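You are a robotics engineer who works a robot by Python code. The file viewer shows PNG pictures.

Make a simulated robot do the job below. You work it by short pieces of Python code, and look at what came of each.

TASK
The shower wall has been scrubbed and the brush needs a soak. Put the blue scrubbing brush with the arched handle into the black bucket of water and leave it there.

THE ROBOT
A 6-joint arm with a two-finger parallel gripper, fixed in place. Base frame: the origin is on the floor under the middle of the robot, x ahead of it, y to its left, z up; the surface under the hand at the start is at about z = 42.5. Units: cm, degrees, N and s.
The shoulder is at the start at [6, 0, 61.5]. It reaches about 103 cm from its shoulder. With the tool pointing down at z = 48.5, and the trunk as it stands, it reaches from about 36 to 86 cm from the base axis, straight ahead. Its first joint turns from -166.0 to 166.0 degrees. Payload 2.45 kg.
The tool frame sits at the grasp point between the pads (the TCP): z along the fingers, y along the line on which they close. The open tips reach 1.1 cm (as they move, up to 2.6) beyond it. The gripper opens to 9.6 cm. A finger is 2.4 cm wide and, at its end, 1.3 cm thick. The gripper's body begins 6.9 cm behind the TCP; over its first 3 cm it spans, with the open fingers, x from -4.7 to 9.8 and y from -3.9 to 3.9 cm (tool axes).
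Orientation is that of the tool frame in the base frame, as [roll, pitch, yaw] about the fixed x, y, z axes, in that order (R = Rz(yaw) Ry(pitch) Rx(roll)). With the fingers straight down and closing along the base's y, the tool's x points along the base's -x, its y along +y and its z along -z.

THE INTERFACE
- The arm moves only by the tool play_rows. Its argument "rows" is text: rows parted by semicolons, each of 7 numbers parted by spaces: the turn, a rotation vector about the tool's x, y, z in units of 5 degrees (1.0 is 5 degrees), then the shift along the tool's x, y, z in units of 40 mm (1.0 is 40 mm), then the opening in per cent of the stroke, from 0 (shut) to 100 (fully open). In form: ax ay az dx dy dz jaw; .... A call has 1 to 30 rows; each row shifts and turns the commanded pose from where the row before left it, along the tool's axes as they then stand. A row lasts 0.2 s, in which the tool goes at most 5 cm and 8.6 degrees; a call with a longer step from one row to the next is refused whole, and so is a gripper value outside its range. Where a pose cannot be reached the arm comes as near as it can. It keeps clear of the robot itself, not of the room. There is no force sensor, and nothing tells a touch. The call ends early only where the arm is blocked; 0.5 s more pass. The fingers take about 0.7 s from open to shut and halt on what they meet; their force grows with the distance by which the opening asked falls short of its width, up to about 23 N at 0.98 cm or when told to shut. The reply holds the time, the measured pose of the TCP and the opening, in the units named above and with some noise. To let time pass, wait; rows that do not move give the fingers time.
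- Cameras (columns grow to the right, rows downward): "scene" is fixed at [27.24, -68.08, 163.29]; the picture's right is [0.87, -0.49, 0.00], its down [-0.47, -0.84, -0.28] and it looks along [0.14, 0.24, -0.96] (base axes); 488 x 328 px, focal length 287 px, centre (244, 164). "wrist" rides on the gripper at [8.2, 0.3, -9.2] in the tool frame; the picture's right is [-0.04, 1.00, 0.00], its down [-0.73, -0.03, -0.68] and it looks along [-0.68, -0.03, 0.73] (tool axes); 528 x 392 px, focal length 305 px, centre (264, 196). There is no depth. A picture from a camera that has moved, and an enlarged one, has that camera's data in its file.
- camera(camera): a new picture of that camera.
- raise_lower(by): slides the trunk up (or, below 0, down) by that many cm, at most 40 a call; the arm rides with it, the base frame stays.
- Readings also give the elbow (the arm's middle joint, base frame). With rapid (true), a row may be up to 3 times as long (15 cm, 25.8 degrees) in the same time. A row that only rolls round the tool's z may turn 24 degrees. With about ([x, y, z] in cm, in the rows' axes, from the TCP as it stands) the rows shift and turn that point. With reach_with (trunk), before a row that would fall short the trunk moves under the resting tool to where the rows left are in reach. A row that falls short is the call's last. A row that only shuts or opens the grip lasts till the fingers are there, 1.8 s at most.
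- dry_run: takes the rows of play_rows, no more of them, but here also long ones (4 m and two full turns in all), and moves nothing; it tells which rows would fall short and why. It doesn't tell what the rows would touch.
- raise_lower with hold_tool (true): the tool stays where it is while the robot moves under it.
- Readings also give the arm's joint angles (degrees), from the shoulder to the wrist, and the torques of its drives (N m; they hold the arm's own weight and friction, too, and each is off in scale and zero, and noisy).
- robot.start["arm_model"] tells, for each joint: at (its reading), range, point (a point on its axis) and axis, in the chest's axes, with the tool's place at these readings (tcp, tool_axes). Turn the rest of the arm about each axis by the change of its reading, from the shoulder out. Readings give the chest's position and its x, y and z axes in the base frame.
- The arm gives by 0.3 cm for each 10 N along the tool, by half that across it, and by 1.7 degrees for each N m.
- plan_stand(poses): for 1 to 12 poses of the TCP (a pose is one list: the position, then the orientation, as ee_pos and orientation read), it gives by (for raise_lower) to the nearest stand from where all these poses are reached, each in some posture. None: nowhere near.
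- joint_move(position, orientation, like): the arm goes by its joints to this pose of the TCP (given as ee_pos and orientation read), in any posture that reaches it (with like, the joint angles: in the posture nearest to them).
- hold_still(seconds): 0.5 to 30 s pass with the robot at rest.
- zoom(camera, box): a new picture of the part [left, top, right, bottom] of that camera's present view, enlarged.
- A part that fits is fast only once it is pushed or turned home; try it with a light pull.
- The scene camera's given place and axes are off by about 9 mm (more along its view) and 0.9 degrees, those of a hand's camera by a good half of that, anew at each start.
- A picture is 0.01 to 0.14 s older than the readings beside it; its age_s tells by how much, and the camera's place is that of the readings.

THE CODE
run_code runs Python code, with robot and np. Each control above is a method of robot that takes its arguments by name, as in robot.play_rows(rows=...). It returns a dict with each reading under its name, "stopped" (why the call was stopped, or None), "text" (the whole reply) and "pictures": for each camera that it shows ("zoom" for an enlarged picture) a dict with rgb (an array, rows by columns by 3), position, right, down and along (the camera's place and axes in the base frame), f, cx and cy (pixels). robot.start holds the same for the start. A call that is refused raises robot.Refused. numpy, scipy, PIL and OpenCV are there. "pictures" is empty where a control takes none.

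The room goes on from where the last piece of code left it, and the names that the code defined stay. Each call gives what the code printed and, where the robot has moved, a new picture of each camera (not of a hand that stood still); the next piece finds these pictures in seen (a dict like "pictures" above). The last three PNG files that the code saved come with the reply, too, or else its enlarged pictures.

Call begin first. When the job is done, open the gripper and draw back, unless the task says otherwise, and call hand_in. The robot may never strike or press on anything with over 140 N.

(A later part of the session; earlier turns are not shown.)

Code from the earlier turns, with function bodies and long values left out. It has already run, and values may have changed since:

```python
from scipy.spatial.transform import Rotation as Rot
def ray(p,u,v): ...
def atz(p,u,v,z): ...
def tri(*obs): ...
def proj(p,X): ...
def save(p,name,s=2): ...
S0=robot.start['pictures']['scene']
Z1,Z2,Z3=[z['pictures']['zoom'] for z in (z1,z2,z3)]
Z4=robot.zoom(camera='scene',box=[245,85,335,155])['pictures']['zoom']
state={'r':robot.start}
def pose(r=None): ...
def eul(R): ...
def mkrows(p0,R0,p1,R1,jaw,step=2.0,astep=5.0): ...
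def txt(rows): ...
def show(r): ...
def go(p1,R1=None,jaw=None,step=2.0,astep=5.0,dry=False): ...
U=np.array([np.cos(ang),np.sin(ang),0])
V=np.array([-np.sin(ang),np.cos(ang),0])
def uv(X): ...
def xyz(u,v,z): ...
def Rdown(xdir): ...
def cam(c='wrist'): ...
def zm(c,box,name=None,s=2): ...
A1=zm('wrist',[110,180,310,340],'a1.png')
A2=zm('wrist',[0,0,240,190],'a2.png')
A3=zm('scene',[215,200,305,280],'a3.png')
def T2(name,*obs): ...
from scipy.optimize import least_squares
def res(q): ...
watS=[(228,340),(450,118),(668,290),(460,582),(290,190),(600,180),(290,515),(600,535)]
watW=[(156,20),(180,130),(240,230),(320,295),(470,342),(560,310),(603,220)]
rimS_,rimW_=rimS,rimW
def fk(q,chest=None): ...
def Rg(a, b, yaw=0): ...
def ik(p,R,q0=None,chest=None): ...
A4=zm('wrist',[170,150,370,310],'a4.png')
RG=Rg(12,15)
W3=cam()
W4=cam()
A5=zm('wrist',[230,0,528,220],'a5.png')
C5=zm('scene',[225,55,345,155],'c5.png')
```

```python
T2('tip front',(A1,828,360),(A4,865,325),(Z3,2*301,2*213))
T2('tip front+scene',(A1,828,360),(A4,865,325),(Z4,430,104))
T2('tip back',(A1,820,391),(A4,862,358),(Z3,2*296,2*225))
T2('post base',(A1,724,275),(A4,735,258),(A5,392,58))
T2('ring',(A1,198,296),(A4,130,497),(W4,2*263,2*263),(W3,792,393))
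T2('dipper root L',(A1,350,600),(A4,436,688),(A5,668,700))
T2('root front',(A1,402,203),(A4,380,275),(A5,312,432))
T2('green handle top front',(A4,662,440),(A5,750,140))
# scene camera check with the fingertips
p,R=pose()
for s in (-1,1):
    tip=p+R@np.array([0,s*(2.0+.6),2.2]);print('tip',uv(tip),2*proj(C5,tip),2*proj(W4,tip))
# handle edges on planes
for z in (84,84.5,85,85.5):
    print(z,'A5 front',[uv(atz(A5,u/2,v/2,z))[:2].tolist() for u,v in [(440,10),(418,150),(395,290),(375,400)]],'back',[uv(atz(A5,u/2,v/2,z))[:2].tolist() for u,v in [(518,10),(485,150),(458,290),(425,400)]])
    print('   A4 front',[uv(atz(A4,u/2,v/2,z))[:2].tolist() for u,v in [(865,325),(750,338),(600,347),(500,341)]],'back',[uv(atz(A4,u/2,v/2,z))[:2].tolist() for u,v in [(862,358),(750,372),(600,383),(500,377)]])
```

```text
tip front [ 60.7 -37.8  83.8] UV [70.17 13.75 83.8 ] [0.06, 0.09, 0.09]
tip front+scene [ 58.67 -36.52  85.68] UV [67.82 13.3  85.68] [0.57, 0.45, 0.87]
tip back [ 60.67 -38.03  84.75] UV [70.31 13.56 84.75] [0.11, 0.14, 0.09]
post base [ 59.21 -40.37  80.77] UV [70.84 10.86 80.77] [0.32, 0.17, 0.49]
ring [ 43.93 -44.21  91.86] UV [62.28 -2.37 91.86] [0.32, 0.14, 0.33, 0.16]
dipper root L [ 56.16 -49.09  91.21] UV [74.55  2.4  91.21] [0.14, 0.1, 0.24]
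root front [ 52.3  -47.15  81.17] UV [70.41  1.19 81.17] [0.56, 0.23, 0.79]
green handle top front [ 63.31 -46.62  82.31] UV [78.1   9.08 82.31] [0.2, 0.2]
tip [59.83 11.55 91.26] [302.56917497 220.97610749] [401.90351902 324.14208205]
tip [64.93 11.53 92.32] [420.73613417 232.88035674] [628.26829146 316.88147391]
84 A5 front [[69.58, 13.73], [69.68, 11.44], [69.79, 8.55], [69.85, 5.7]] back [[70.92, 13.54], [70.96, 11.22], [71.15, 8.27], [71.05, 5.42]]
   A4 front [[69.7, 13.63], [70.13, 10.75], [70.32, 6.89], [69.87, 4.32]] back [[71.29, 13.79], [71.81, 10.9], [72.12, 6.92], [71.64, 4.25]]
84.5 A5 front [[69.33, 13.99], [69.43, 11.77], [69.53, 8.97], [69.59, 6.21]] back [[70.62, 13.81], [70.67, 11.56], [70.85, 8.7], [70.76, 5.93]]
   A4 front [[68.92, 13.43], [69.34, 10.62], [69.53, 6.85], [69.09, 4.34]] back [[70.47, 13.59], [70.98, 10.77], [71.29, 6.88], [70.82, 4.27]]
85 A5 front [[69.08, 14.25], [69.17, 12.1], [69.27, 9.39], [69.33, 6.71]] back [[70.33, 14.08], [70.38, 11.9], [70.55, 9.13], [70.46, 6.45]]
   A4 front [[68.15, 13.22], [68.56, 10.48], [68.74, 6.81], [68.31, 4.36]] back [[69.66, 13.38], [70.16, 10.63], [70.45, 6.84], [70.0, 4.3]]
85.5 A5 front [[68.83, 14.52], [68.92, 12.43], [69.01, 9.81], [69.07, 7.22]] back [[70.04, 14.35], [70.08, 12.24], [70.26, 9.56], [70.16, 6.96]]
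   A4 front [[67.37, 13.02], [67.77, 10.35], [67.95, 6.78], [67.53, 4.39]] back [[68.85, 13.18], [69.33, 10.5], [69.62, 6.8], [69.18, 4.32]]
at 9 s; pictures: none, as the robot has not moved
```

```python
print('box edge',[uv(atz(A5,u/2,v/2,82)).tolist() for u,v in [(612,10),(545,175),(470,320)]])
print('dipper rim',[uv(atz(A5,u/2,v/2,91.7)).tolist() for u,v in [(665,750),(740,660),(870,560),(1050,455)]])
RG=Rg(10,15,2.5)
G=xyz(70.05,9.0,84.7)
pre=G-5*RG[:,2]
go(pre,RG,dry=True)
go(pre,RG,jaw=36,step=1.0)
W5=cam();A6=zm('wrist',[130,40,430,300],'a6.png')
C6=zm('scene',[240,60,340,150],'c6.png')
print(uv(pose()[0]))
```

```text
box edge [[73.95, 12.19, 82.0], [73.63, 9.07, 82.0], [72.85, 5.64, 82.0]]
dipper rim [[74.41, 1.5, 91.7], [74.51, 4.96, 91.7], [75.63, 7.61, 91.7], [77.49, 9.62, 91.7]]
every row is in reach
t 11.5 pos [57.62, -39.71, 89.49] ori [169.8, 14.4, 47.1] w 3.48 stopped None
   q [32.2, 36.3, 0.0, 31.9, -16.4, 103.6, 94.5] tau [-1.23, -35.78, -0.05, -11.58, -0.63, -0.5, -0.04] elbow [29.94, -14.85, 92.96]
[69.22 10.25 89.49]
at 12 s; pictures: scene, wrist, a6.png, c6.png
```

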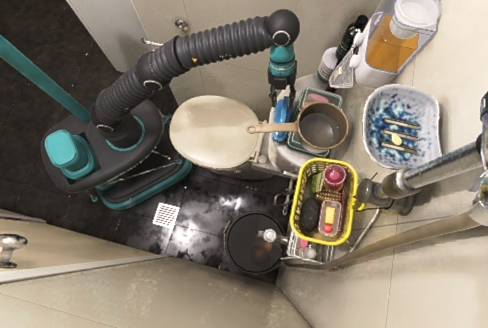

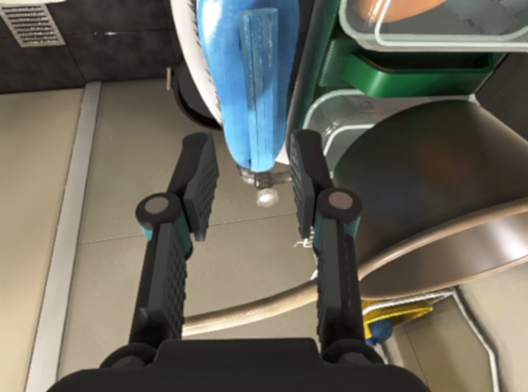

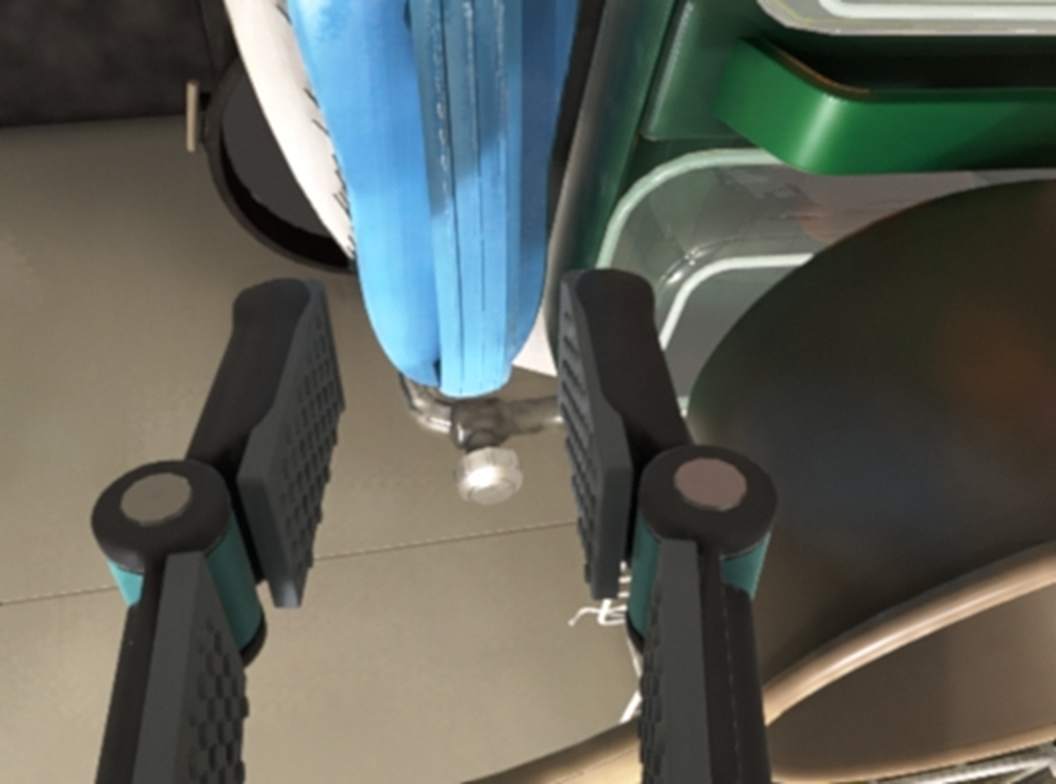

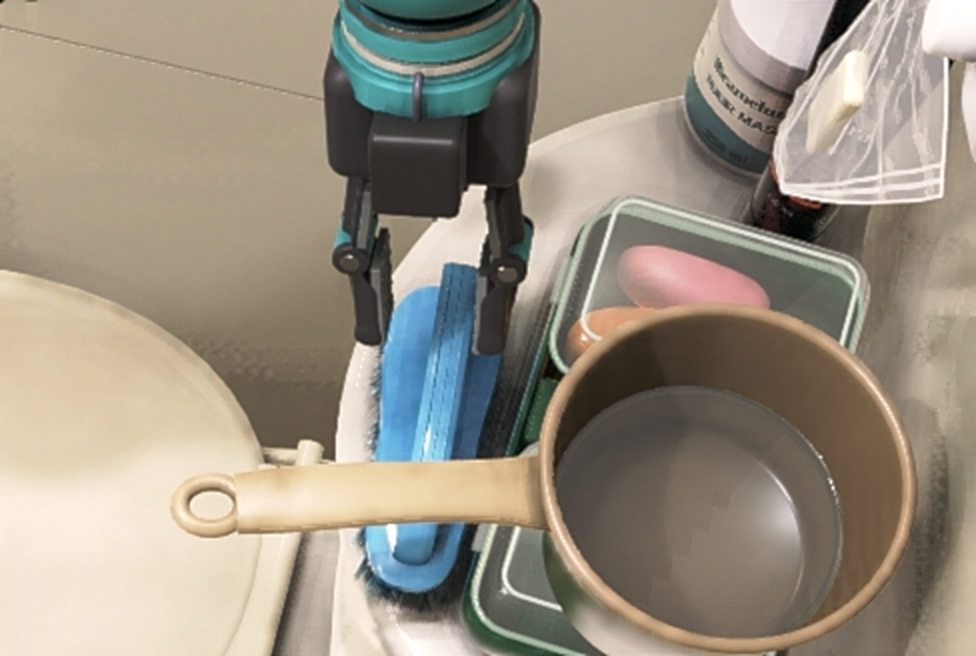

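```python
p,R=pose()
def tool(X): p,R=pose();return (R.T@(np.array(X)-p)).round(2)
a=T2('tip front',(A1,828,360),(A4,865,325),(W5,2*241,2*11))
b=T2('tip back',(A1,820,391),(A4,862,358),(W5,2*278,2*9))
print(tool(a),tool(b))
for z in (84.0,84.5):
    print(z,[(uv(atz(A6,u/2,v/2,z)).tolist(),tool(atz(A6,u/2,v/2,z)).tolist()) for u,v in [(412,10),(522,10),(428,180),(512,180),(440,300),(507,300)]])
for s in (-1,1):
  for x in (-1.2,1.2):
    print(s,x,2*proj(A6,p+R@np.array([x,s*1.74,2.4])))
```

```text
tip front [ 60.5  -37.5   83.81] UV [69.82 13.84 83.81] [0.33, 0.19, 0.51]
tip back [ 61.62 -38.34  83.96] UV [71.21 13.98 83.96] [0.19, 0.21, 0.37]
[ 4.88 -0.22  4.65] [4.98 1.18 4.71]
84.0 [([69.43, 13.09, 84.0], [4.11, -0.61, 4.58]), ([71.03, 12.92, 84.0], [3.95, 0.96, 4.9]), ([69.53, 10.1, 84.0], [1.22, -0.64, 5.33]), ([70.99, 9.89, 84.0], [1.01, 0.78, 5.64]), ([69.65, 7.19, 84.0], [-1.61, -0.66, 6.06]), ([70.99, 6.93, 84.0], [-1.85, 0.65, 6.36])]
84.5 [([69.38, 13.38, 84.5], [4.27, -0.56, 4.02]), ([70.91, 13.23, 84.5], [4.12, 0.94, 4.33]), ([69.48, 10.52, 84.5], [1.49, -0.6, 4.74]), ([70.87, 10.31, 84.5], [1.3, 0.77, 5.03]), ([69.58, 7.72, 84.5], [-1.22, -0.62, 5.44]), ([70.87, 7.48, 84.5], [-1.45, 0.64, 5.73])]
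-1 -1.2 [365.63044899 402.99124525]
-1 1.2 [344.80986455 274.34729051]
1 -1.2 [578.87998835 395.93918812]
1 1.2 [584.06936287 265.47548287]
at 12 s; pictures: none, as the robot has not moved
```

```python
G=xyz(70.4,9.0,84.75)
go(G,RG,step=0.7)
W6=cam();A7=zm('wrist',[130,60,430,320],'a7.png')
C7=zm('scene',[250,70,340,150],'c7.png')
print(uv(pose()[0]))
```

```text
t 13.5 pos [57.84, -41.45, 84.78] ori [169.6, 15.0, 46.9] w 3.48 stopped None
   q [33.4, 33.5, 0.0, 44.7, -16.3, 93.7, 96.1] tau [-0.53, -35.27, -0.5, -13.24, -0.44, -0.47, -0.16] elbow [28.25, -14.45, 93.85]
[70.57  9.13 84.78]
at 14 s; pictures: scene, wrist, a7.png, c7.png
```

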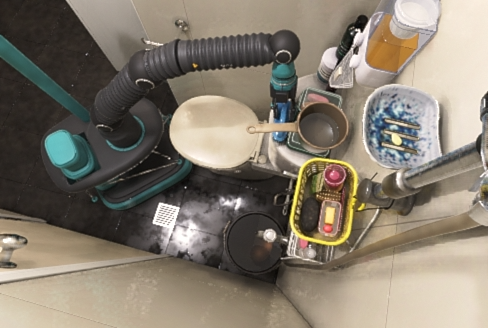

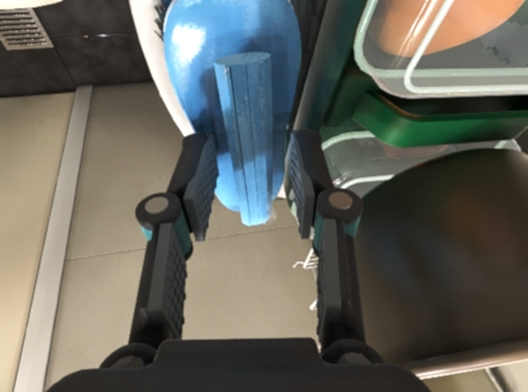

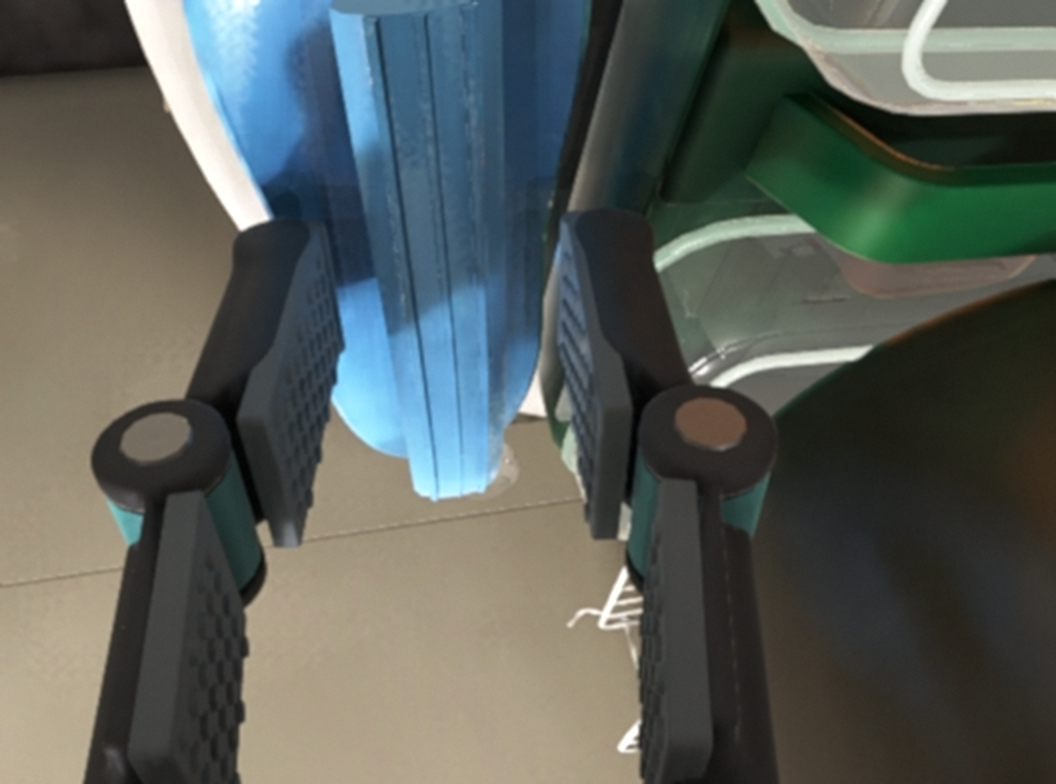

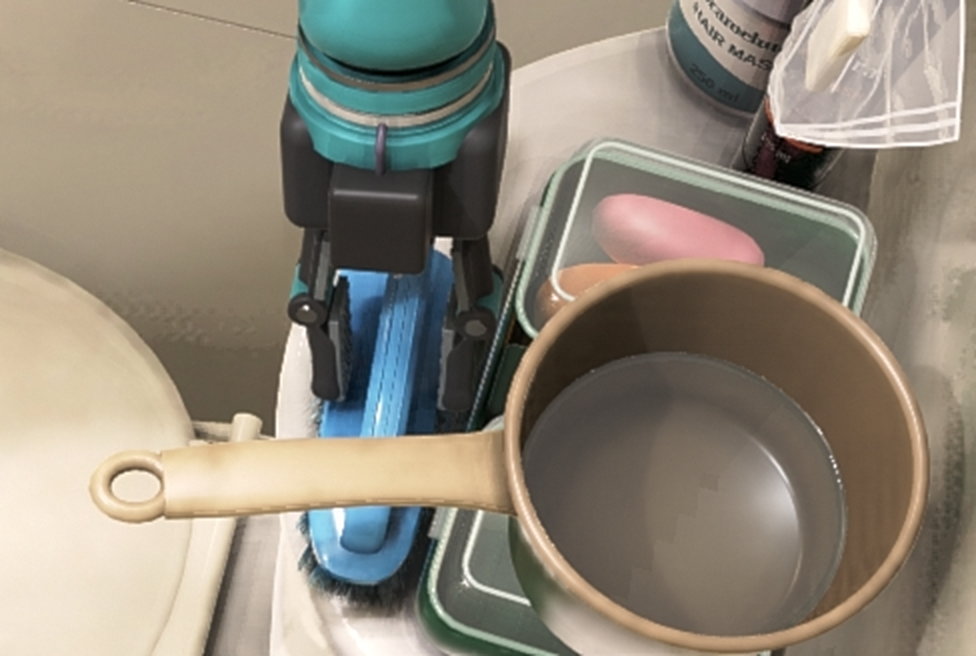

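```python
rows=[[0,0,0,0,-0.025,0,30]]+[[0,0,0,0,0,0,j] for j in (24,18,12,6,0,0,0)]
r=robot.play_rows(rows=txt(rows));state['r']=r;state['jaw']=0;show(r)
A8=zm('wrist',[130,40,430,300],'a8.png')
```

```text
t 15.7 pos [57.68, -41.35, 84.73] ori [169.6, 15.0, 46.9] w 1.63 stopped None
   q [33.3, 33.1, 0.0, 45.3, -16.3, 93.4, 96.3] tau [-0.84, -35.17, 0.12, -13.68, -0.66, -0.39, -0.11] elbow [27.69, -14.22, 93.84]
at 16 s; pictures: scene, wrist, a8.png
```

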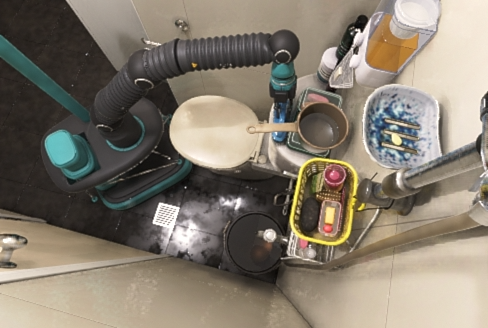

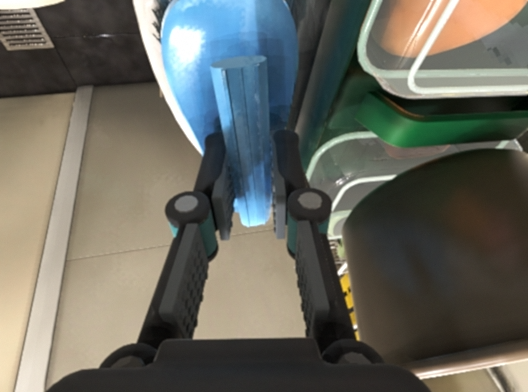

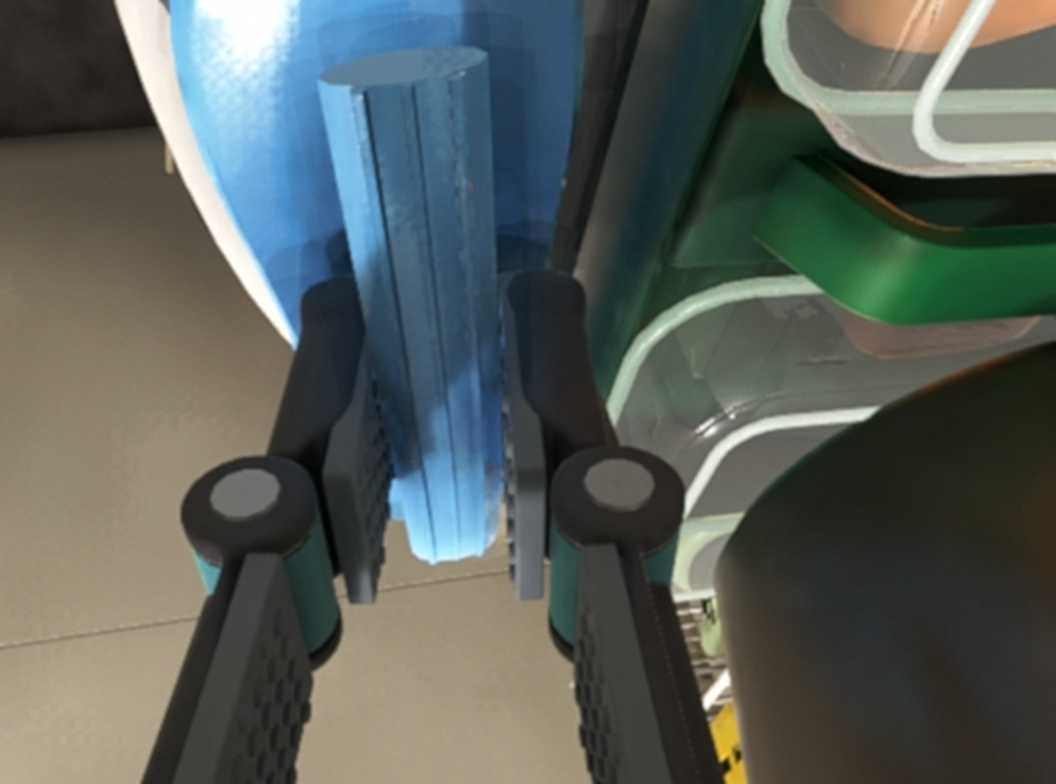

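```python
go(xyz(69.8,9.6,86.7),RG,step=0.5)
C8=zm('scene',[240,70,350,160],'c8.png')
print(uv(pose()[0]))
```

```text
t 17.2 pos [57.63, -40.57, 86.79] ori [169.6, 15.0, 46.9] w 1.63 stopped None
   q [32.6, 33.9, 0.0, 40.8, -16.5, 97.2, 95.8] tau [-0.22, -35.43, -0.44, -12.67, -0.56, -0.33, -0.11] elbow [28.23, -14.3, 93.74]
[69.82  9.63 86.79]
at 17 s; pictures: scene, wrist, c8.png
```

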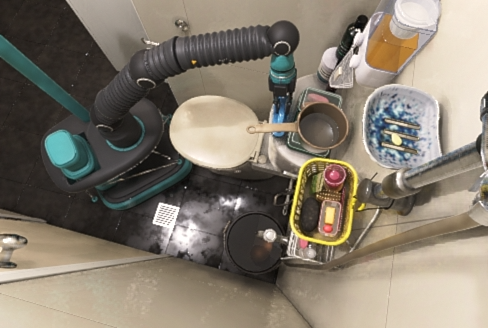

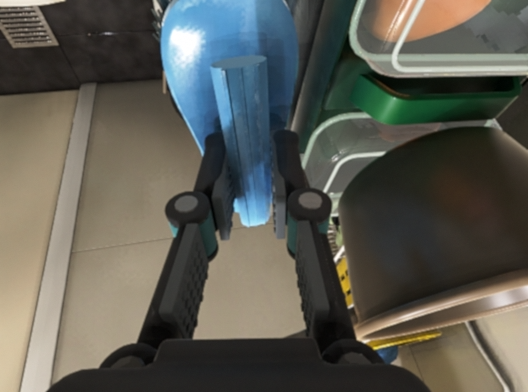

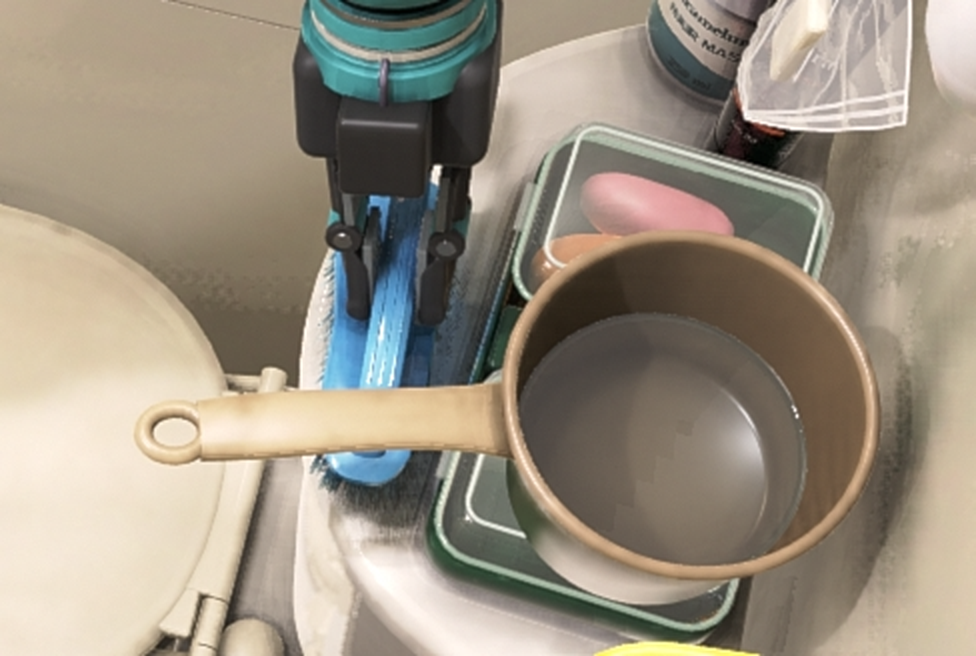

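```python
go(xyz(64,11,87),RG,step=1.0)
go(xyz(51,11,87),RG,step=1.5)
C9=zm('scene',[170,50,350,180],'c9.png')
print(uv(pose()[0]))
```

```text
t 18.9 pos [54.33, -35.65, 86.92] ori [169.8, 14.5, 46.9] w 1.63 stopped None
   q [30.5, 22.6, 0.0, 58.8, -16.2, 91.5, 99.8] tau [-0.63, -30.31, -0.07, -13.78, -0.53, -0.31, -0.05] elbow [23.16, -9.86, 98.53]
t 21.1 pos [44.88, -26.76, 87.01] ori [169.8, 14.5, 46.9] w 1.63 stopped None
   q [26.8, 3.0, 0.0, 85.0, -16.6, 86.1, 105.2] tau [-0.46, -19.35, 0.05, -14.09, -0.54, -0.25, -0.2] elbow [11.58, -2.69, 103.0]
[51.07 11.04 87.01]
at 21 s; pictures: scene, wrist, c9.png
```

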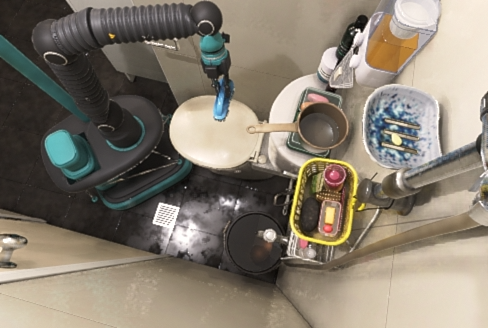

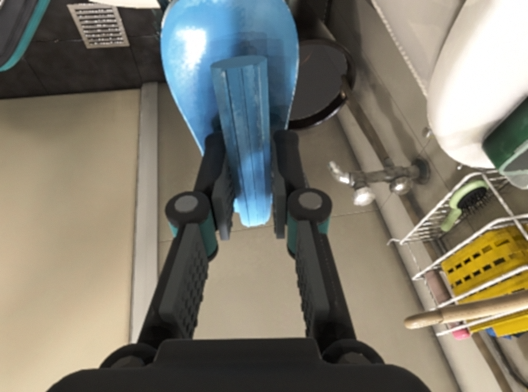

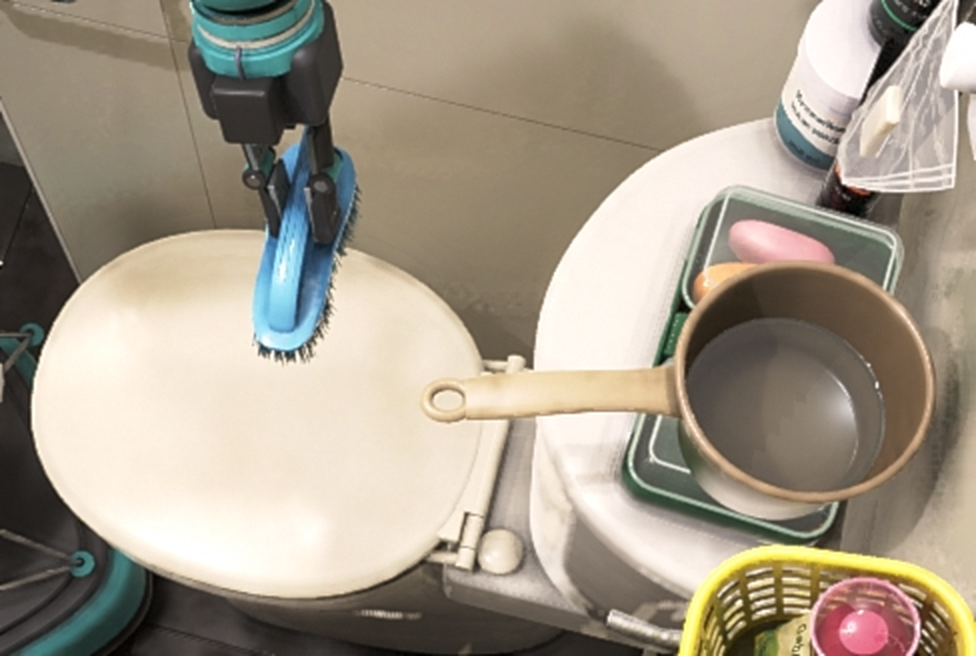

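```python
W7=cam()
T2('spout',(A2,178,335),(W3,647,238),(W7,2*332,2*164),(A5,158,513))
T2('knob',(A2,45,530),(W3,708,295),(W7,2*364,2*198))
rimW3=[(484,110),(510,170),(570,197),(630,180),(683,110),(670,35),(610,3),(530,32)]
rimA2=[(94,20),(130,150),(200,260),(300,335),(450,380),(560,350),(622,240),(610,120),(550,10)]
rimW4=[(2*203,2*75),(2*215,2*105),(2*245,2*117),(2*280,2*106),(2*240,2*27)]
def res2(q):
    o=[]
    for p,pts in((W3,rimW3),(A2,rimA2),(W4,rimW4)):
        for u,v in pts:
            X=atz(p,u/2,v/2,q[2]);o.append(np.hypot(X[0]-q[0],X[1]-q[1])-q[3])
    return o
s=least_squares(res2,[33,-69,35,14]);print('rim',s.x,uv(s.x[:3]),np.round(s.fun,1))
print('right wall foot',[uv(atz(W3,u/2,v/2,0)) for u,v in [(10,180),(275,145),(460,113)]])
q=state['r']['joint angles']
for (u,v,z),(a,b,y) in [((48,-5,78),(15,15,0)),((50,-22,66),(20,12,0)),((56,-26,52),(28,12,0)),((68,-26,47),(28,12,0)),((69,-26,38),(28,12,0))]:
    q,e=ik(xyz(u,v,z),Rg(a,b,y),q);P,R,pts=fk(q);print(q,e,'elbow',uv(pts[3]),'wrist',uv(pts[5]))
```

```text
spout [ 33.01 -68.97  57.29] UV [ 71.18 -27.93  57.29] [0.78, 0.23, 0.2, 0.45]
knob [ 35.5  -71.96  66.54] UV [ 75.04 -28.42  66.54] [1.13, 0.65, 0.47]
rim [ 31.76704023 -73.61095023  27.82700295  14.72032906] [ 73.44 -32.17  27.83] [ 0.7 -0.8 -0.3  0.1 -0.5 -1.  -0.3  0.3  0.1  0.5  1.1  0.9  0.6  0.3
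 -0.2 -0.5 -0.9  0.9  0.6 -0.3 -1.7  0.6]
right wall foot [array([-19.34, -44.52,   0.  ]), array([ 24.06, -46.69,   0.  ]), array([ 57.48, -46.86,   0.  ])]
[ 47.9  -5.6   0.  108.5 -15.6  61.8  92.6] 0.0 elbow [  4.3    4.03 103.3 ] wrist [42.48  0.76 98.64]
[ 72.3   6.5   0.  114.   -1.7  36.4  64. ] 0.0 elbow [ 11.95  -0.23 102.39] wrist [ 42.57 -17.41  86.36]
[ 74.5  24.2   0.  115.4  19.4  10.9  43.4] 0.0 elbow [22.03 -6.8  97.81] wrist [ 45.84 -21.39  71.17]
[68.4 39.7  0.  96.3  2.2 13.7 65.5] 0.0 elbow [31.16 -8.7  90.96] wrist [ 57.85 -21.37  66.12]
[68.  49.2  0.  94.4  3.1  6.1 65. ] 0.0 elbow [ 35.28 -10.4   85.66] wrist [ 58.85 -21.39  57.14]
at 21 s; pictures: none, as the robot has not moved
```

```python
go(xyz(48,-3,78),Rg(14,12,0),dry=True)
go(xyz(48,-3,78),Rg(14,12,0),step=2)
W8=cam();save(W8,'w8.png')
go(xyz(53,-14,66),Rg(18,8,0),dry=True)
go(xyz(53,-14,66),Rg(18,8,0),step=2)
W9=cam();save(W9,'w9.png')
print(uv(pose()[0]))
```

```text
every row is in reach
t 23.4 pos [33.01, -34.86, 77.98] ori [165.3, 11.6, 43.7] w 1.63 stopped None
   q [46.8, -5.7, 0.0, 108.2, -12.5, 63.0, 92.3] tau [-1.21, -13.44, 0.05, -14.76, -0.48, -0.48, -0.13] elbow [6.04, 0.19, 103.33]
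every row is in reach
t 25.8 pos [29.24, -46.35, 66.08] ori [162.1, 7.6, 44.7] w 1.63 stopped None
   q [62.6, 7.0, 0.0, 112.3, -2.5, 41.4, 73.1] tau [-1.54, -21.81, 0.44, -13.33, -0.17, -0.82, -0.09] elbow [10.15, -7.72, 102.14]
[ 53.   -13.96  66.08]
at 26 s; pictures: scene, wrist, w8.png, w9.png
```

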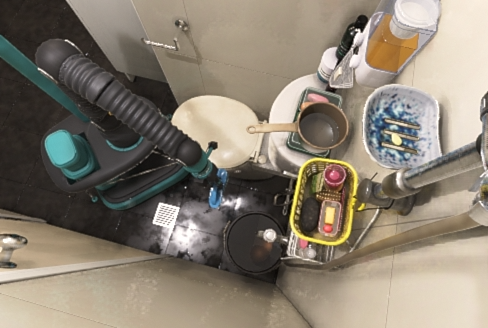

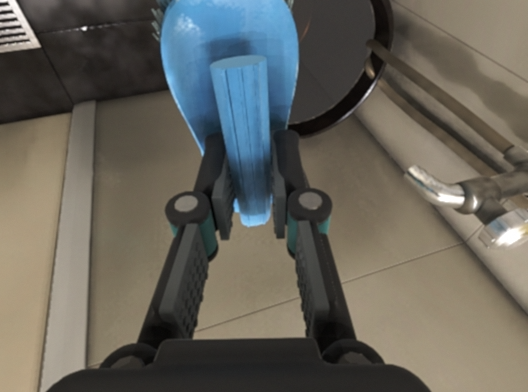

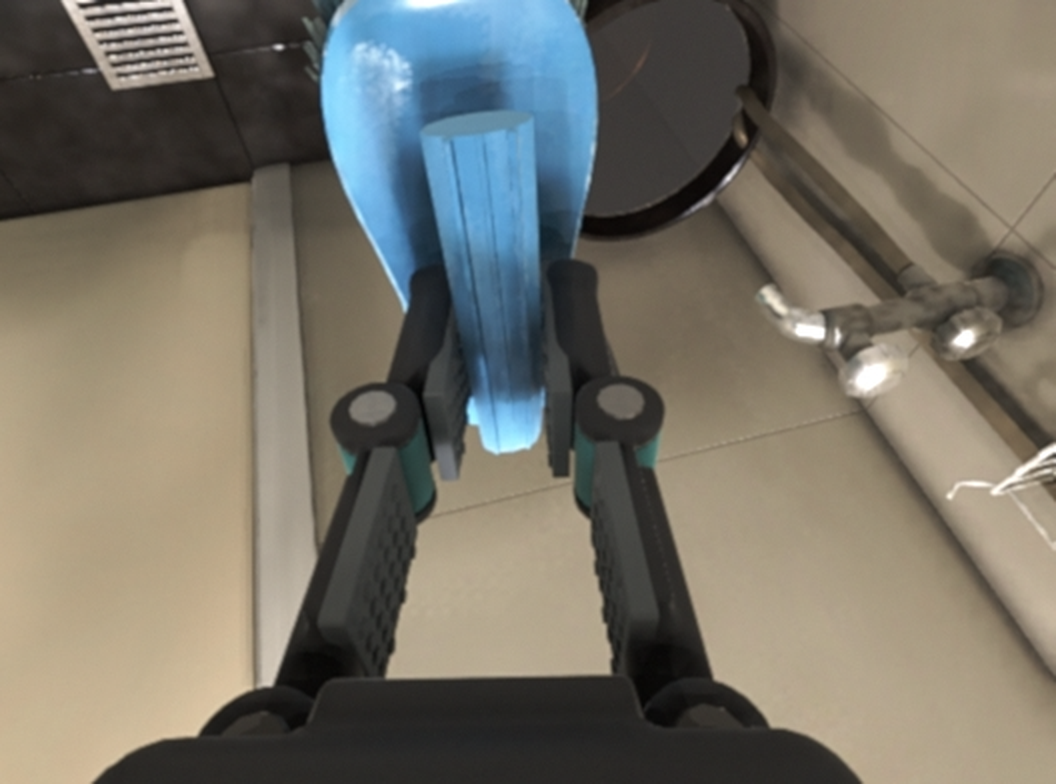

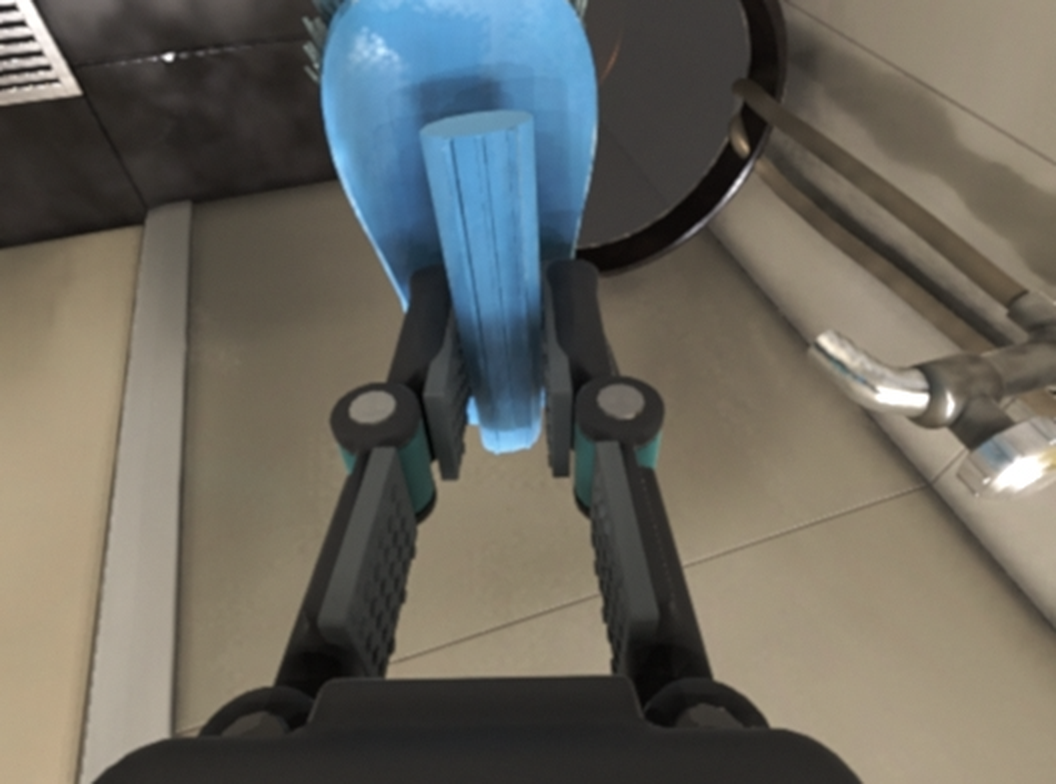

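```python
Cw=np.column_stack
def corr(p,kind,x):
    B=Cw([p['right'],p['down'],p['along']])
    e=x[0:6] if kind=='w' else x[6:12]
    B2=B@Rot.from_rotvec(np.radians(e[:3])).as_matrix()
    q=dict(p);q['right'],q['down'],q['along']=B2.T;q['position']=p['position']+B@e[3:];return q
def kind(p): return 's' if p['position'][2]>150 else 'w'
PTS={'spout':[(A2,178,335),(W3,647,238),(A5,158,513),(W8,766,292),(W9,822,343),(A3,462,277)],
'knob':[(A2,45,530),(W3,708,295),(W8,872,377),(A3,572,292)],
'ring':[(A1,198,296),(A4,130,497),(W4,526,526),(W3,792,393),(Z4,132,413)],
'rootL':[(A1,350,600),(A4,436,688),(A5,668,700),(Z4,552,352)],
'tipf':[(A1,828,360),(A4,865,325),(W5,482,22),(W6,428,128),(Z4,430,104)],
'tipb':[(A1,820,391),(A4,862,358),(W5,556,18),(W6,542,110),(Z4,476,109)],
'drain':[(W3,248,58),(W8,213,77),(W9,81,95),(W4,187,90)],
'jamb':[(W3,308,129),(W8,289,164),(W9,191,201),(W4,254,160)],
}
RIM=[(W3,rimW3),(A2,rimA2),(W8,[(610,238),(670,225),(730,180),(770,110),(776,50)]),(W9,[(610,275),(680,245),(740,188),(778,120),(787,50)]),(A3,rimS_)]
WAT=[(A2,watW),(A3,watS),(W8,[(600,217),(660,203),(710,165),(748,70),(740,20)]),(W9,[(600,246),(660,218),(715,160),(748,70),(745,15)]),(W3,[(495,110),(520,160),(565,179),(620,160),(668,60),(650,25),(600,14),(530,45)])]
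names=list(PTS)
x0=np.r_[np.zeros(12),np.concatenate([tri(*[(p,u/2,v/2) for p,u,v in PTS[n]])[0] for n in names]),32,-71,32,14,29,12.5]
def F(x):
    o=list(x[0:3]/.4)+list(x[3:6]/.4)+list(x[6:9]/.6)+list(x[9:12]/.7)
    for i,n in enumerate(names):
        X=x[12+3*i:15+3*i]
        for p,u,v in PTS[n]:
            q=corr(p,kind(p),x);o+=list((proj(q,X)-[u/2,v/2])/p['f']/0.005)
        if n in('drain','jamb'): o.append(X[2]/.5)
    cx,cy,zr,rr,zw,rw=x[-6:]
    for L,z,r in((RIM,zr,rr),(WAT,zw,rw)):
        for p,pts in L:
            q=corr(p,kind(p),x)
            for u,v in pts:
                X=atz(q,u/2,v/2,z);o.append((np.hypot(X[0]-cx,X[1]-cy)-r)/.4)
    return np.array(o)
s=least_squares(F,x0,loss='soft_l1');X=s.x
print('wrist err',X[:6].round(2),'scene err',X[6:12].round(2),'rms',np.sqrt(np.mean(s.fun**2)))
for i,n in enumerate(names): print(n,uv(X[12+3*i:15+3*i]))
print('bucket',uv([X[-6],X[-5],X[-4]]),'r',X[-3],'water z',X[-2],'r',X[-1])
CAL=X[:12]
D1=zm('scene',[190,150,310,290],'d1.png')
p,R=pose();print(2*proj(corr(D1,'s',CAL),p+R@np.array([-8.2,0,4.5])))
```

```text
wrist err [-0.18  0.59 -0.18  0.2  -0.18  0.03] scene err [-0.68  0.52  0.56  0.45  0.33 -0.6 ] rms 0.6168138228951855
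spout [ 71.5  -27.11  57.96]
knob [ 75.08 -27.56  66.96]
ring [62.61 -1.99 91.78]
rootL [74.6   3.   91.21]
tipf [69.81 14.35 83.8 ]
tipb [71.34 14.45 83.86]
drain [ 26.98 -32.17  -0.08]
jamb [ 3.179e+01 -4.565e+01 -3.000e-02]
bucket [ 72.64 -29.59  32.12] r 13.760533995259705 water z 29.553006418567026 r 12.163674385202254
[309.33182459 279.03415005]
at 26 s; pictures: d1.png
```

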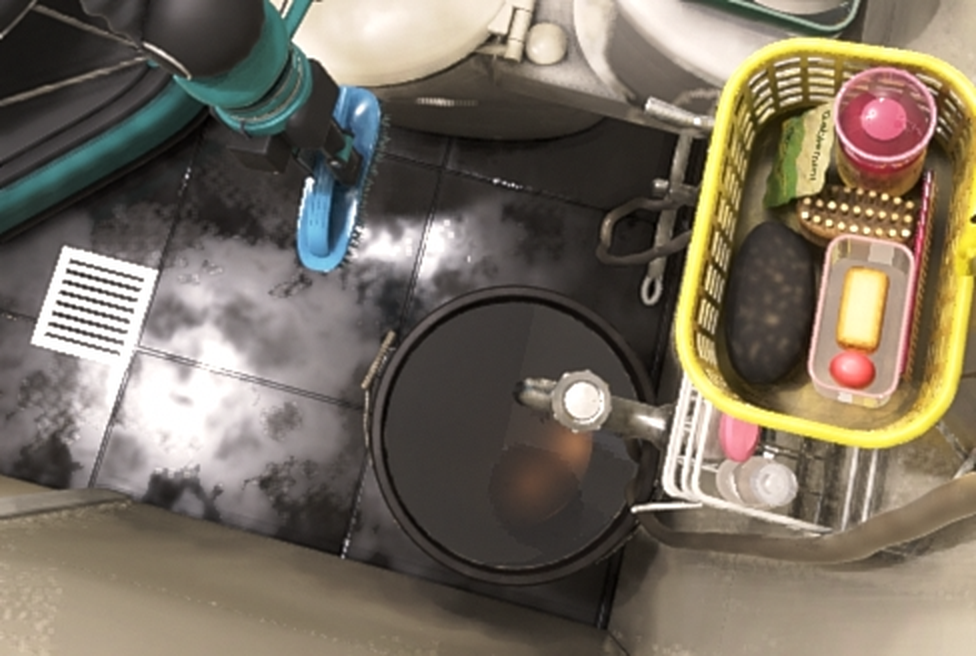

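```python
S0c=corr(S0,'s',CAL)
print('platform',[uv(atz(S0c,u/3,v/3,46)).tolist() for u,v in [(490,345),(485,400),(460,305),(440,460)]])
print('lid',[uv(atz(S0c,u/3,v/3,42.5)).tolist() for u,v in [(510,390),(520,340),(530,445),(640,502),(720,498)]])
for ch in (61.5,):
  for (a,b) in ((18,10),(22,11),(25,13)):
    q=state['r']['joint angles'];print(a,b)
    for (u,v,z) in [(56,-24,54),(62,-27,45),(68,-27.8,43),(68,-27.8,33)]:
        q,e=ik(xyz(u,v,z),Rg(a,b,0),q,chest=[-.07,-.04,ch]);P,R,pts=fk(q,[-.07,-.04,ch]);print('  ',q,e,'elbow',uv(pts[3]),'wrist',uv(pts[5]))
```

```text
platform [[20.29, 14.6, 46.0], [22.15, 6.06, 46.0], [13.96, 19.88, 46.0], [18.6, -4.18, 46.0]]
lid [[24.01, 9.56, 42.5], [23.13, 17.8, 42.5], [29.41, 1.83, 42.5], [47.46, -3.01, 42.5], [58.67, 0.17, 42.5]]
18 10
   [ 71.3  23.5   0.  109.7  -1.1  26.4  64.2] 0.0 elbow [22.2  -5.59 98.06] wrist [ 49.26 -20.16  74.7 ]
   [71.1 38.5  0.  99.5 -1.6 21.5 64.8] 0.0 elbow [29.97 -9.66 91.57] wrist [ 55.26 -23.16  65.72]
   [69.2 46.3  0.  87.3 -2.8 25.9 67.7] 0.0 elbow [ 33.83 -10.49  87.35] wrist [ 61.26 -23.98  63.78]
   [69.2 55.8  0.  86.3 -4.1 17.5 69.1] 0.0 elbow [ 37.26 -12.17  81.58] wrist [ 61.25 -23.98  53.75]
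22 11
   [ 71.7  22.4   0.  112.5   1.5  20.6  62.2] 0.0 elbow [21.52 -5.38 98.44] wrist [ 47.85 -19.79  74.18]
   [ 71.4  37.6   0.  102.5   1.5  15.5  62.3] 0.0 elbow [29.48 -9.57 92.02] wrist [ 53.85 -22.74  65.14]
   [69.4 45.3  0.  90.6 -1.2 19.6 66.8] 0.0 elbow [ 33.37 -10.39  87.92] wrist [ 59.88 -23.55  63.14]
   [69.4 55.   0.  89.4 -2.2 11.1 67.7] 0.0 elbow [ 36.94 -12.16  82.09] wrist [ 59.88 -23.54  53.2 ]
25 13
   [ 71.4  21.6   0.  115.   -0.4  15.4  64.8] 0.0 elbow [21.11 -5.04 98.71] wrist [ 46.88 -18.97  73.57]
   [ 71.2  37.    0.  104.9  -1.2  10.1  65.8] 0.0 elbow [29.25 -9.33 92.32] wrist [ 52.9  -22.01  64.58]
   [69.2 44.5  0.  93.3 -4.7 14.2 70.9] 0.0 elbow [ 33.09 -10.12  88.37] wrist [ 58.89 -22.82  62.62]
   [ 69.2  54.6   0.   91.9 -11.7   5.7  78. ] 0.0 elbow [ 36.87 -11.98  82.34] wrist [ 58.88 -22.81  52.54]
at 26 s; pictures: none, as the robot has not moved
```

```python
RB=Rg(22,11,0)
go(xyz(56,-24,54),Rg(20,10,0),dry=True)
go(xyz(56,-24,54),Rg(20,10,0),step=2)
W10=cam();save(W10,'w10.png')
go(xyz(62,-27,45),RB,dry=True)
go(xyz(62,-27,45),RB,step=1.5)
W11=cam();save(W11,'w11.png')
D2=zm('scene',[190,160,310,290],'d2.png')
print(uv(pose()[0]))
```

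```text
every row is in reach
t 27.8 pos [24.48, -55.92, 54.12] ori [159.5, 9.6, 43.6] w 1.63 stopped None
   q [72.1, 22.8, 0.0, 111.0, 1.8, 23.5, 61.1] tau [-0.78, -29.54, -0.1, -11.54, 0.13, -0.88, -0.09] elbow [12.19, -18.86, 98.31]
every row is in reach
t 29.9 pos [26.89, -61.74, 44.76] ori [157.7, 10.2, 42.8] w 1.63 stopped None
   q [71.4, 37.6, 0.0, 102.9, 1.3, 15.1, 62.5] tau [-0.08, -35.52, 0.02, -11.38, 0.12, -0.99, -0.08] elbow [15.18, -27.11, 92.02]
[ 61.77 -26.81  44.76]
at 30 s; pictures: scene, wrist, w10.png, w11.png, d2.png
```

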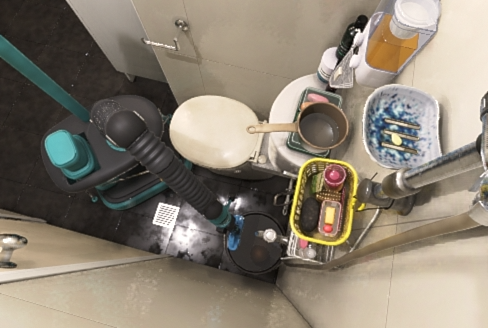

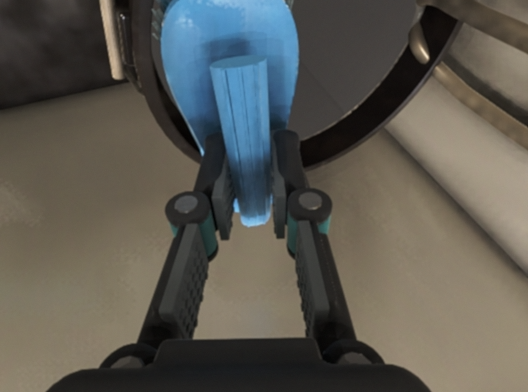

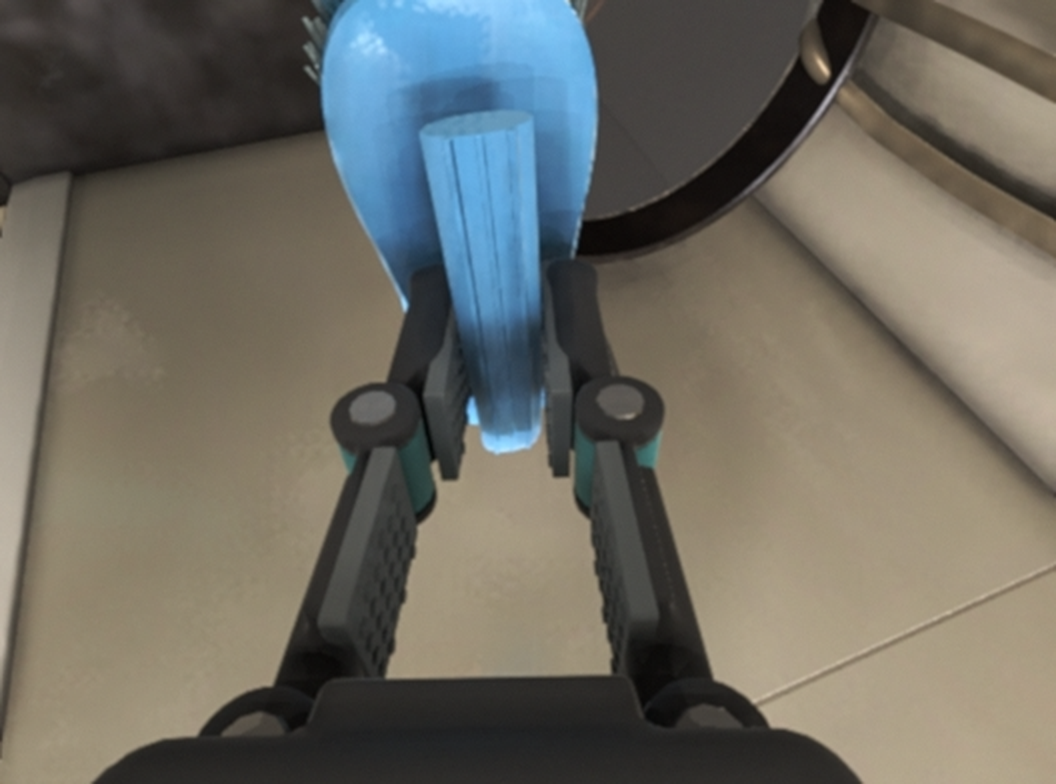

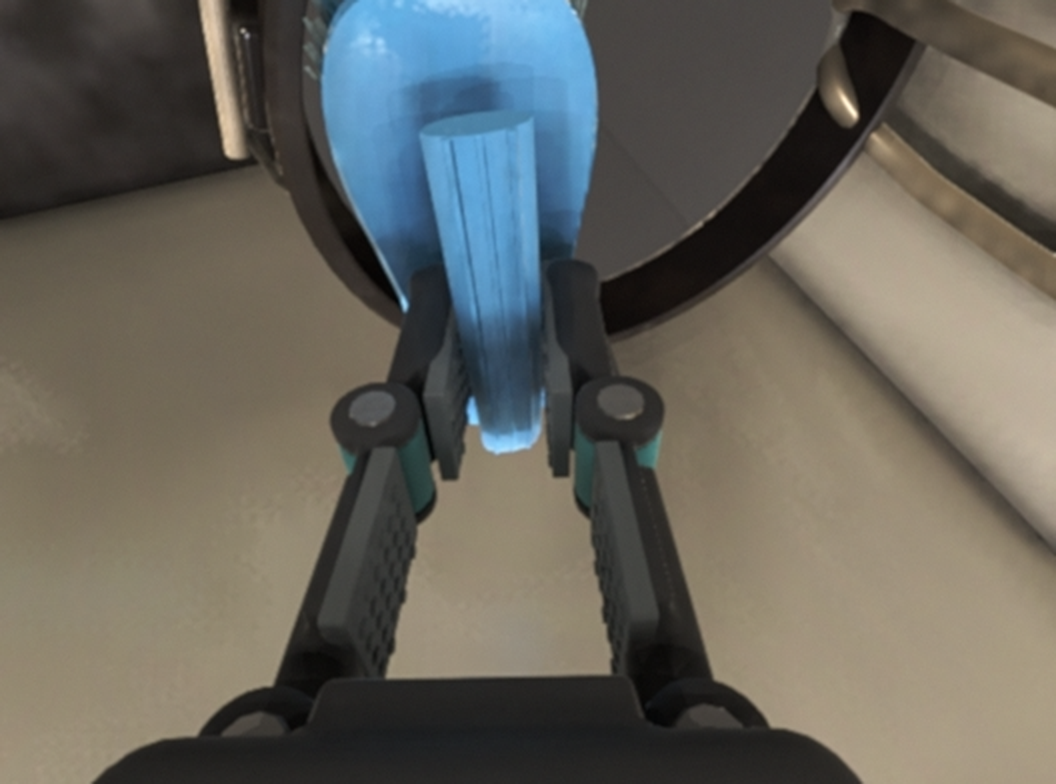

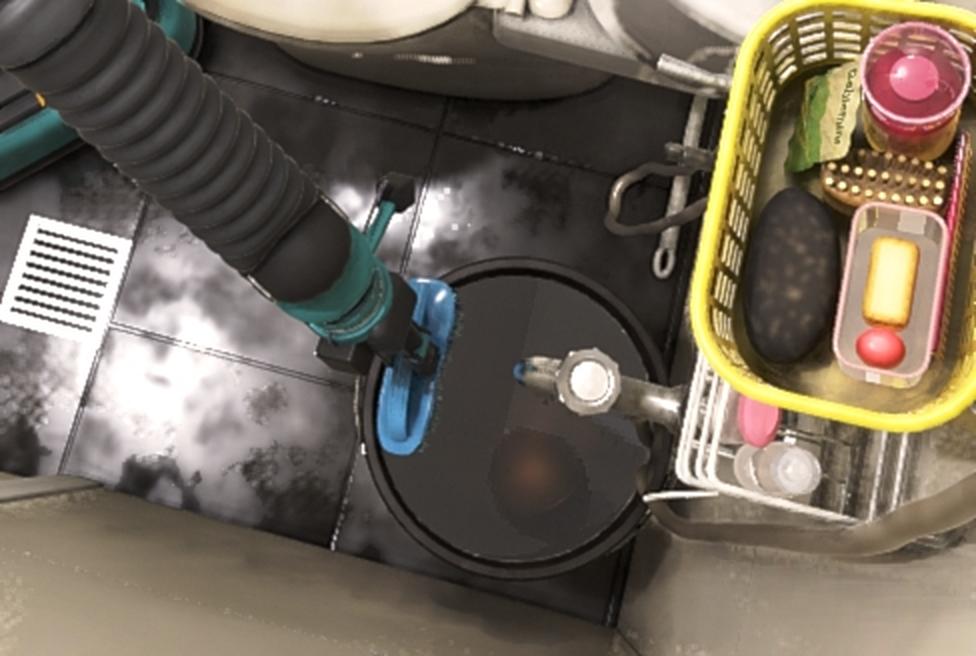

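```python
RIM+= [(W10,[(600,259),(680,242),(760,187),(830,105),(875,25)]),(W11,[(265,60),(285,185),(330,265),(390,322),(620,338),(700,305),(790,232),(870,135),(922,50)])]
WAT+= [(W10,[(590,220),(660,198),(730,145),(790,70)]),(W11,[(605,280),(680,240),(760,165),(812,95),(310,120)])]
s=least_squares(F,X,loss='soft_l1');X=s.x;CAL=X[:12]
print('rms',np.sqrt(np.mean(s.fun**2)),'spout',uv(X[12:15]))
print('bucket',uv([X[-6],X[-5],X[-4]]),'r',X[-3],'water z',X[-2],'r',X[-1])
go(xyz(68,-27.8,43),RB,dry=True)
go(xyz(68,-27.8,43),RB,step=1.0)
W12=cam()
D3=zm('scene',[205,185,305,285],'d3.png')
print(uv(pose()[0]))
```

```text
rms 0.6524832009825327 spout [ 71.43 -27.14  57.96]
bucket [ 72.51 -29.65  32.28] r 13.753807392777647 water z 29.307180513791426 r 12.245437485737321
every row is in reach
t 31.7 pos [30.69, -66.92, 43.17] ori [157.8, 10.3, 42.8] w 1.63 stopped None
   q [69.6, 45.2, 0.0, 90.3, -1.3, 20.1, 66.7] tau [-0.2, -40.49, -0.08, -11.65, 0.04, -1.01, -0.13] elbow [17.22, -30.27, 87.74]
[ 68.08 -28.01  43.17]
at 32 s; pictures: scene, wrist, d3.png
```

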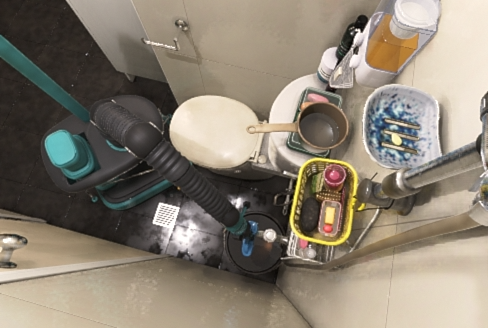

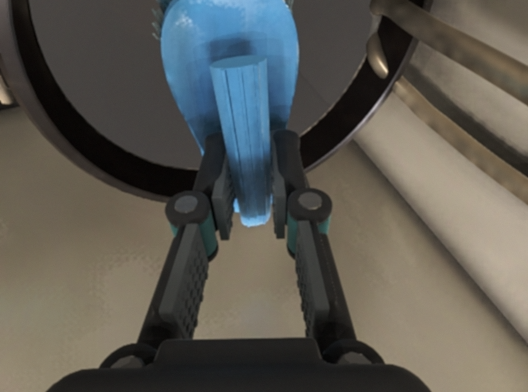

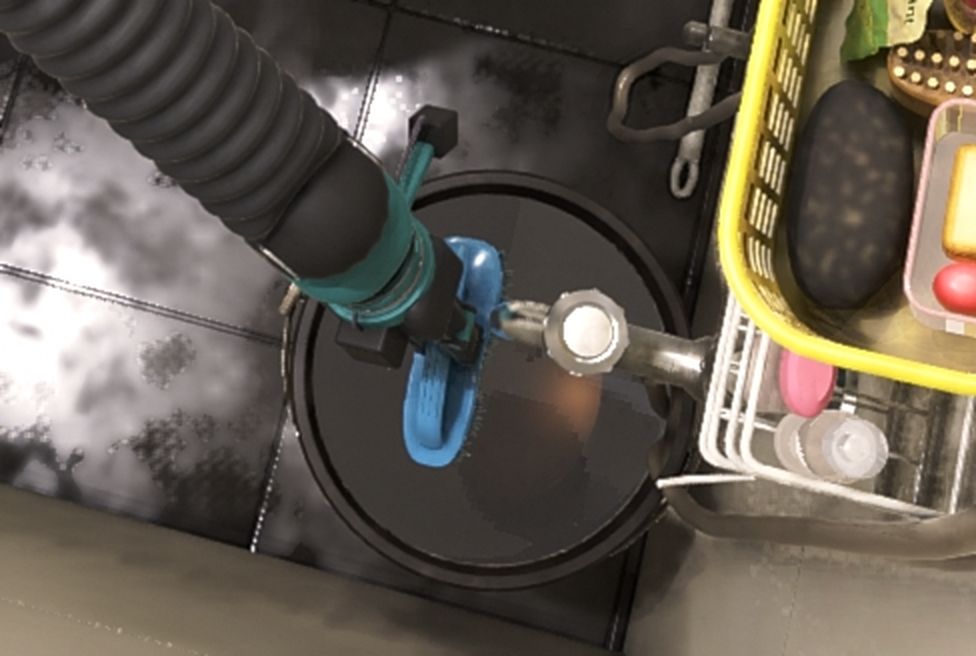

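```python
go(xyz(68.5,-28,33),RB,dry=True)
go(xyz(68.5,-28,33),RB,step=0.8)
W13=cam();save(W13,'w13.png')
D4=zm('scene',[205,185,305,285],'d4.png')
print(uv(pose()[0]))
```

```text
every row is in reach
t 34.7 pos [31.24, -67.05, 32.94] ori [157.6, 10.2, 42.8] w 1.63 stopped None
   q [69.3, 55.5, 0.0, 88.3, -2.8, 11.7, 68.5] tau [-0.98, -41.49, -0.06, -9.69, -0.11, -0.92, -0.02] elbow [18.68, -34.12, 81.71]
[ 68.58 -27.73  32.94]
at 35 s; pictures: scene, wrist, w13.png, d4.png
```

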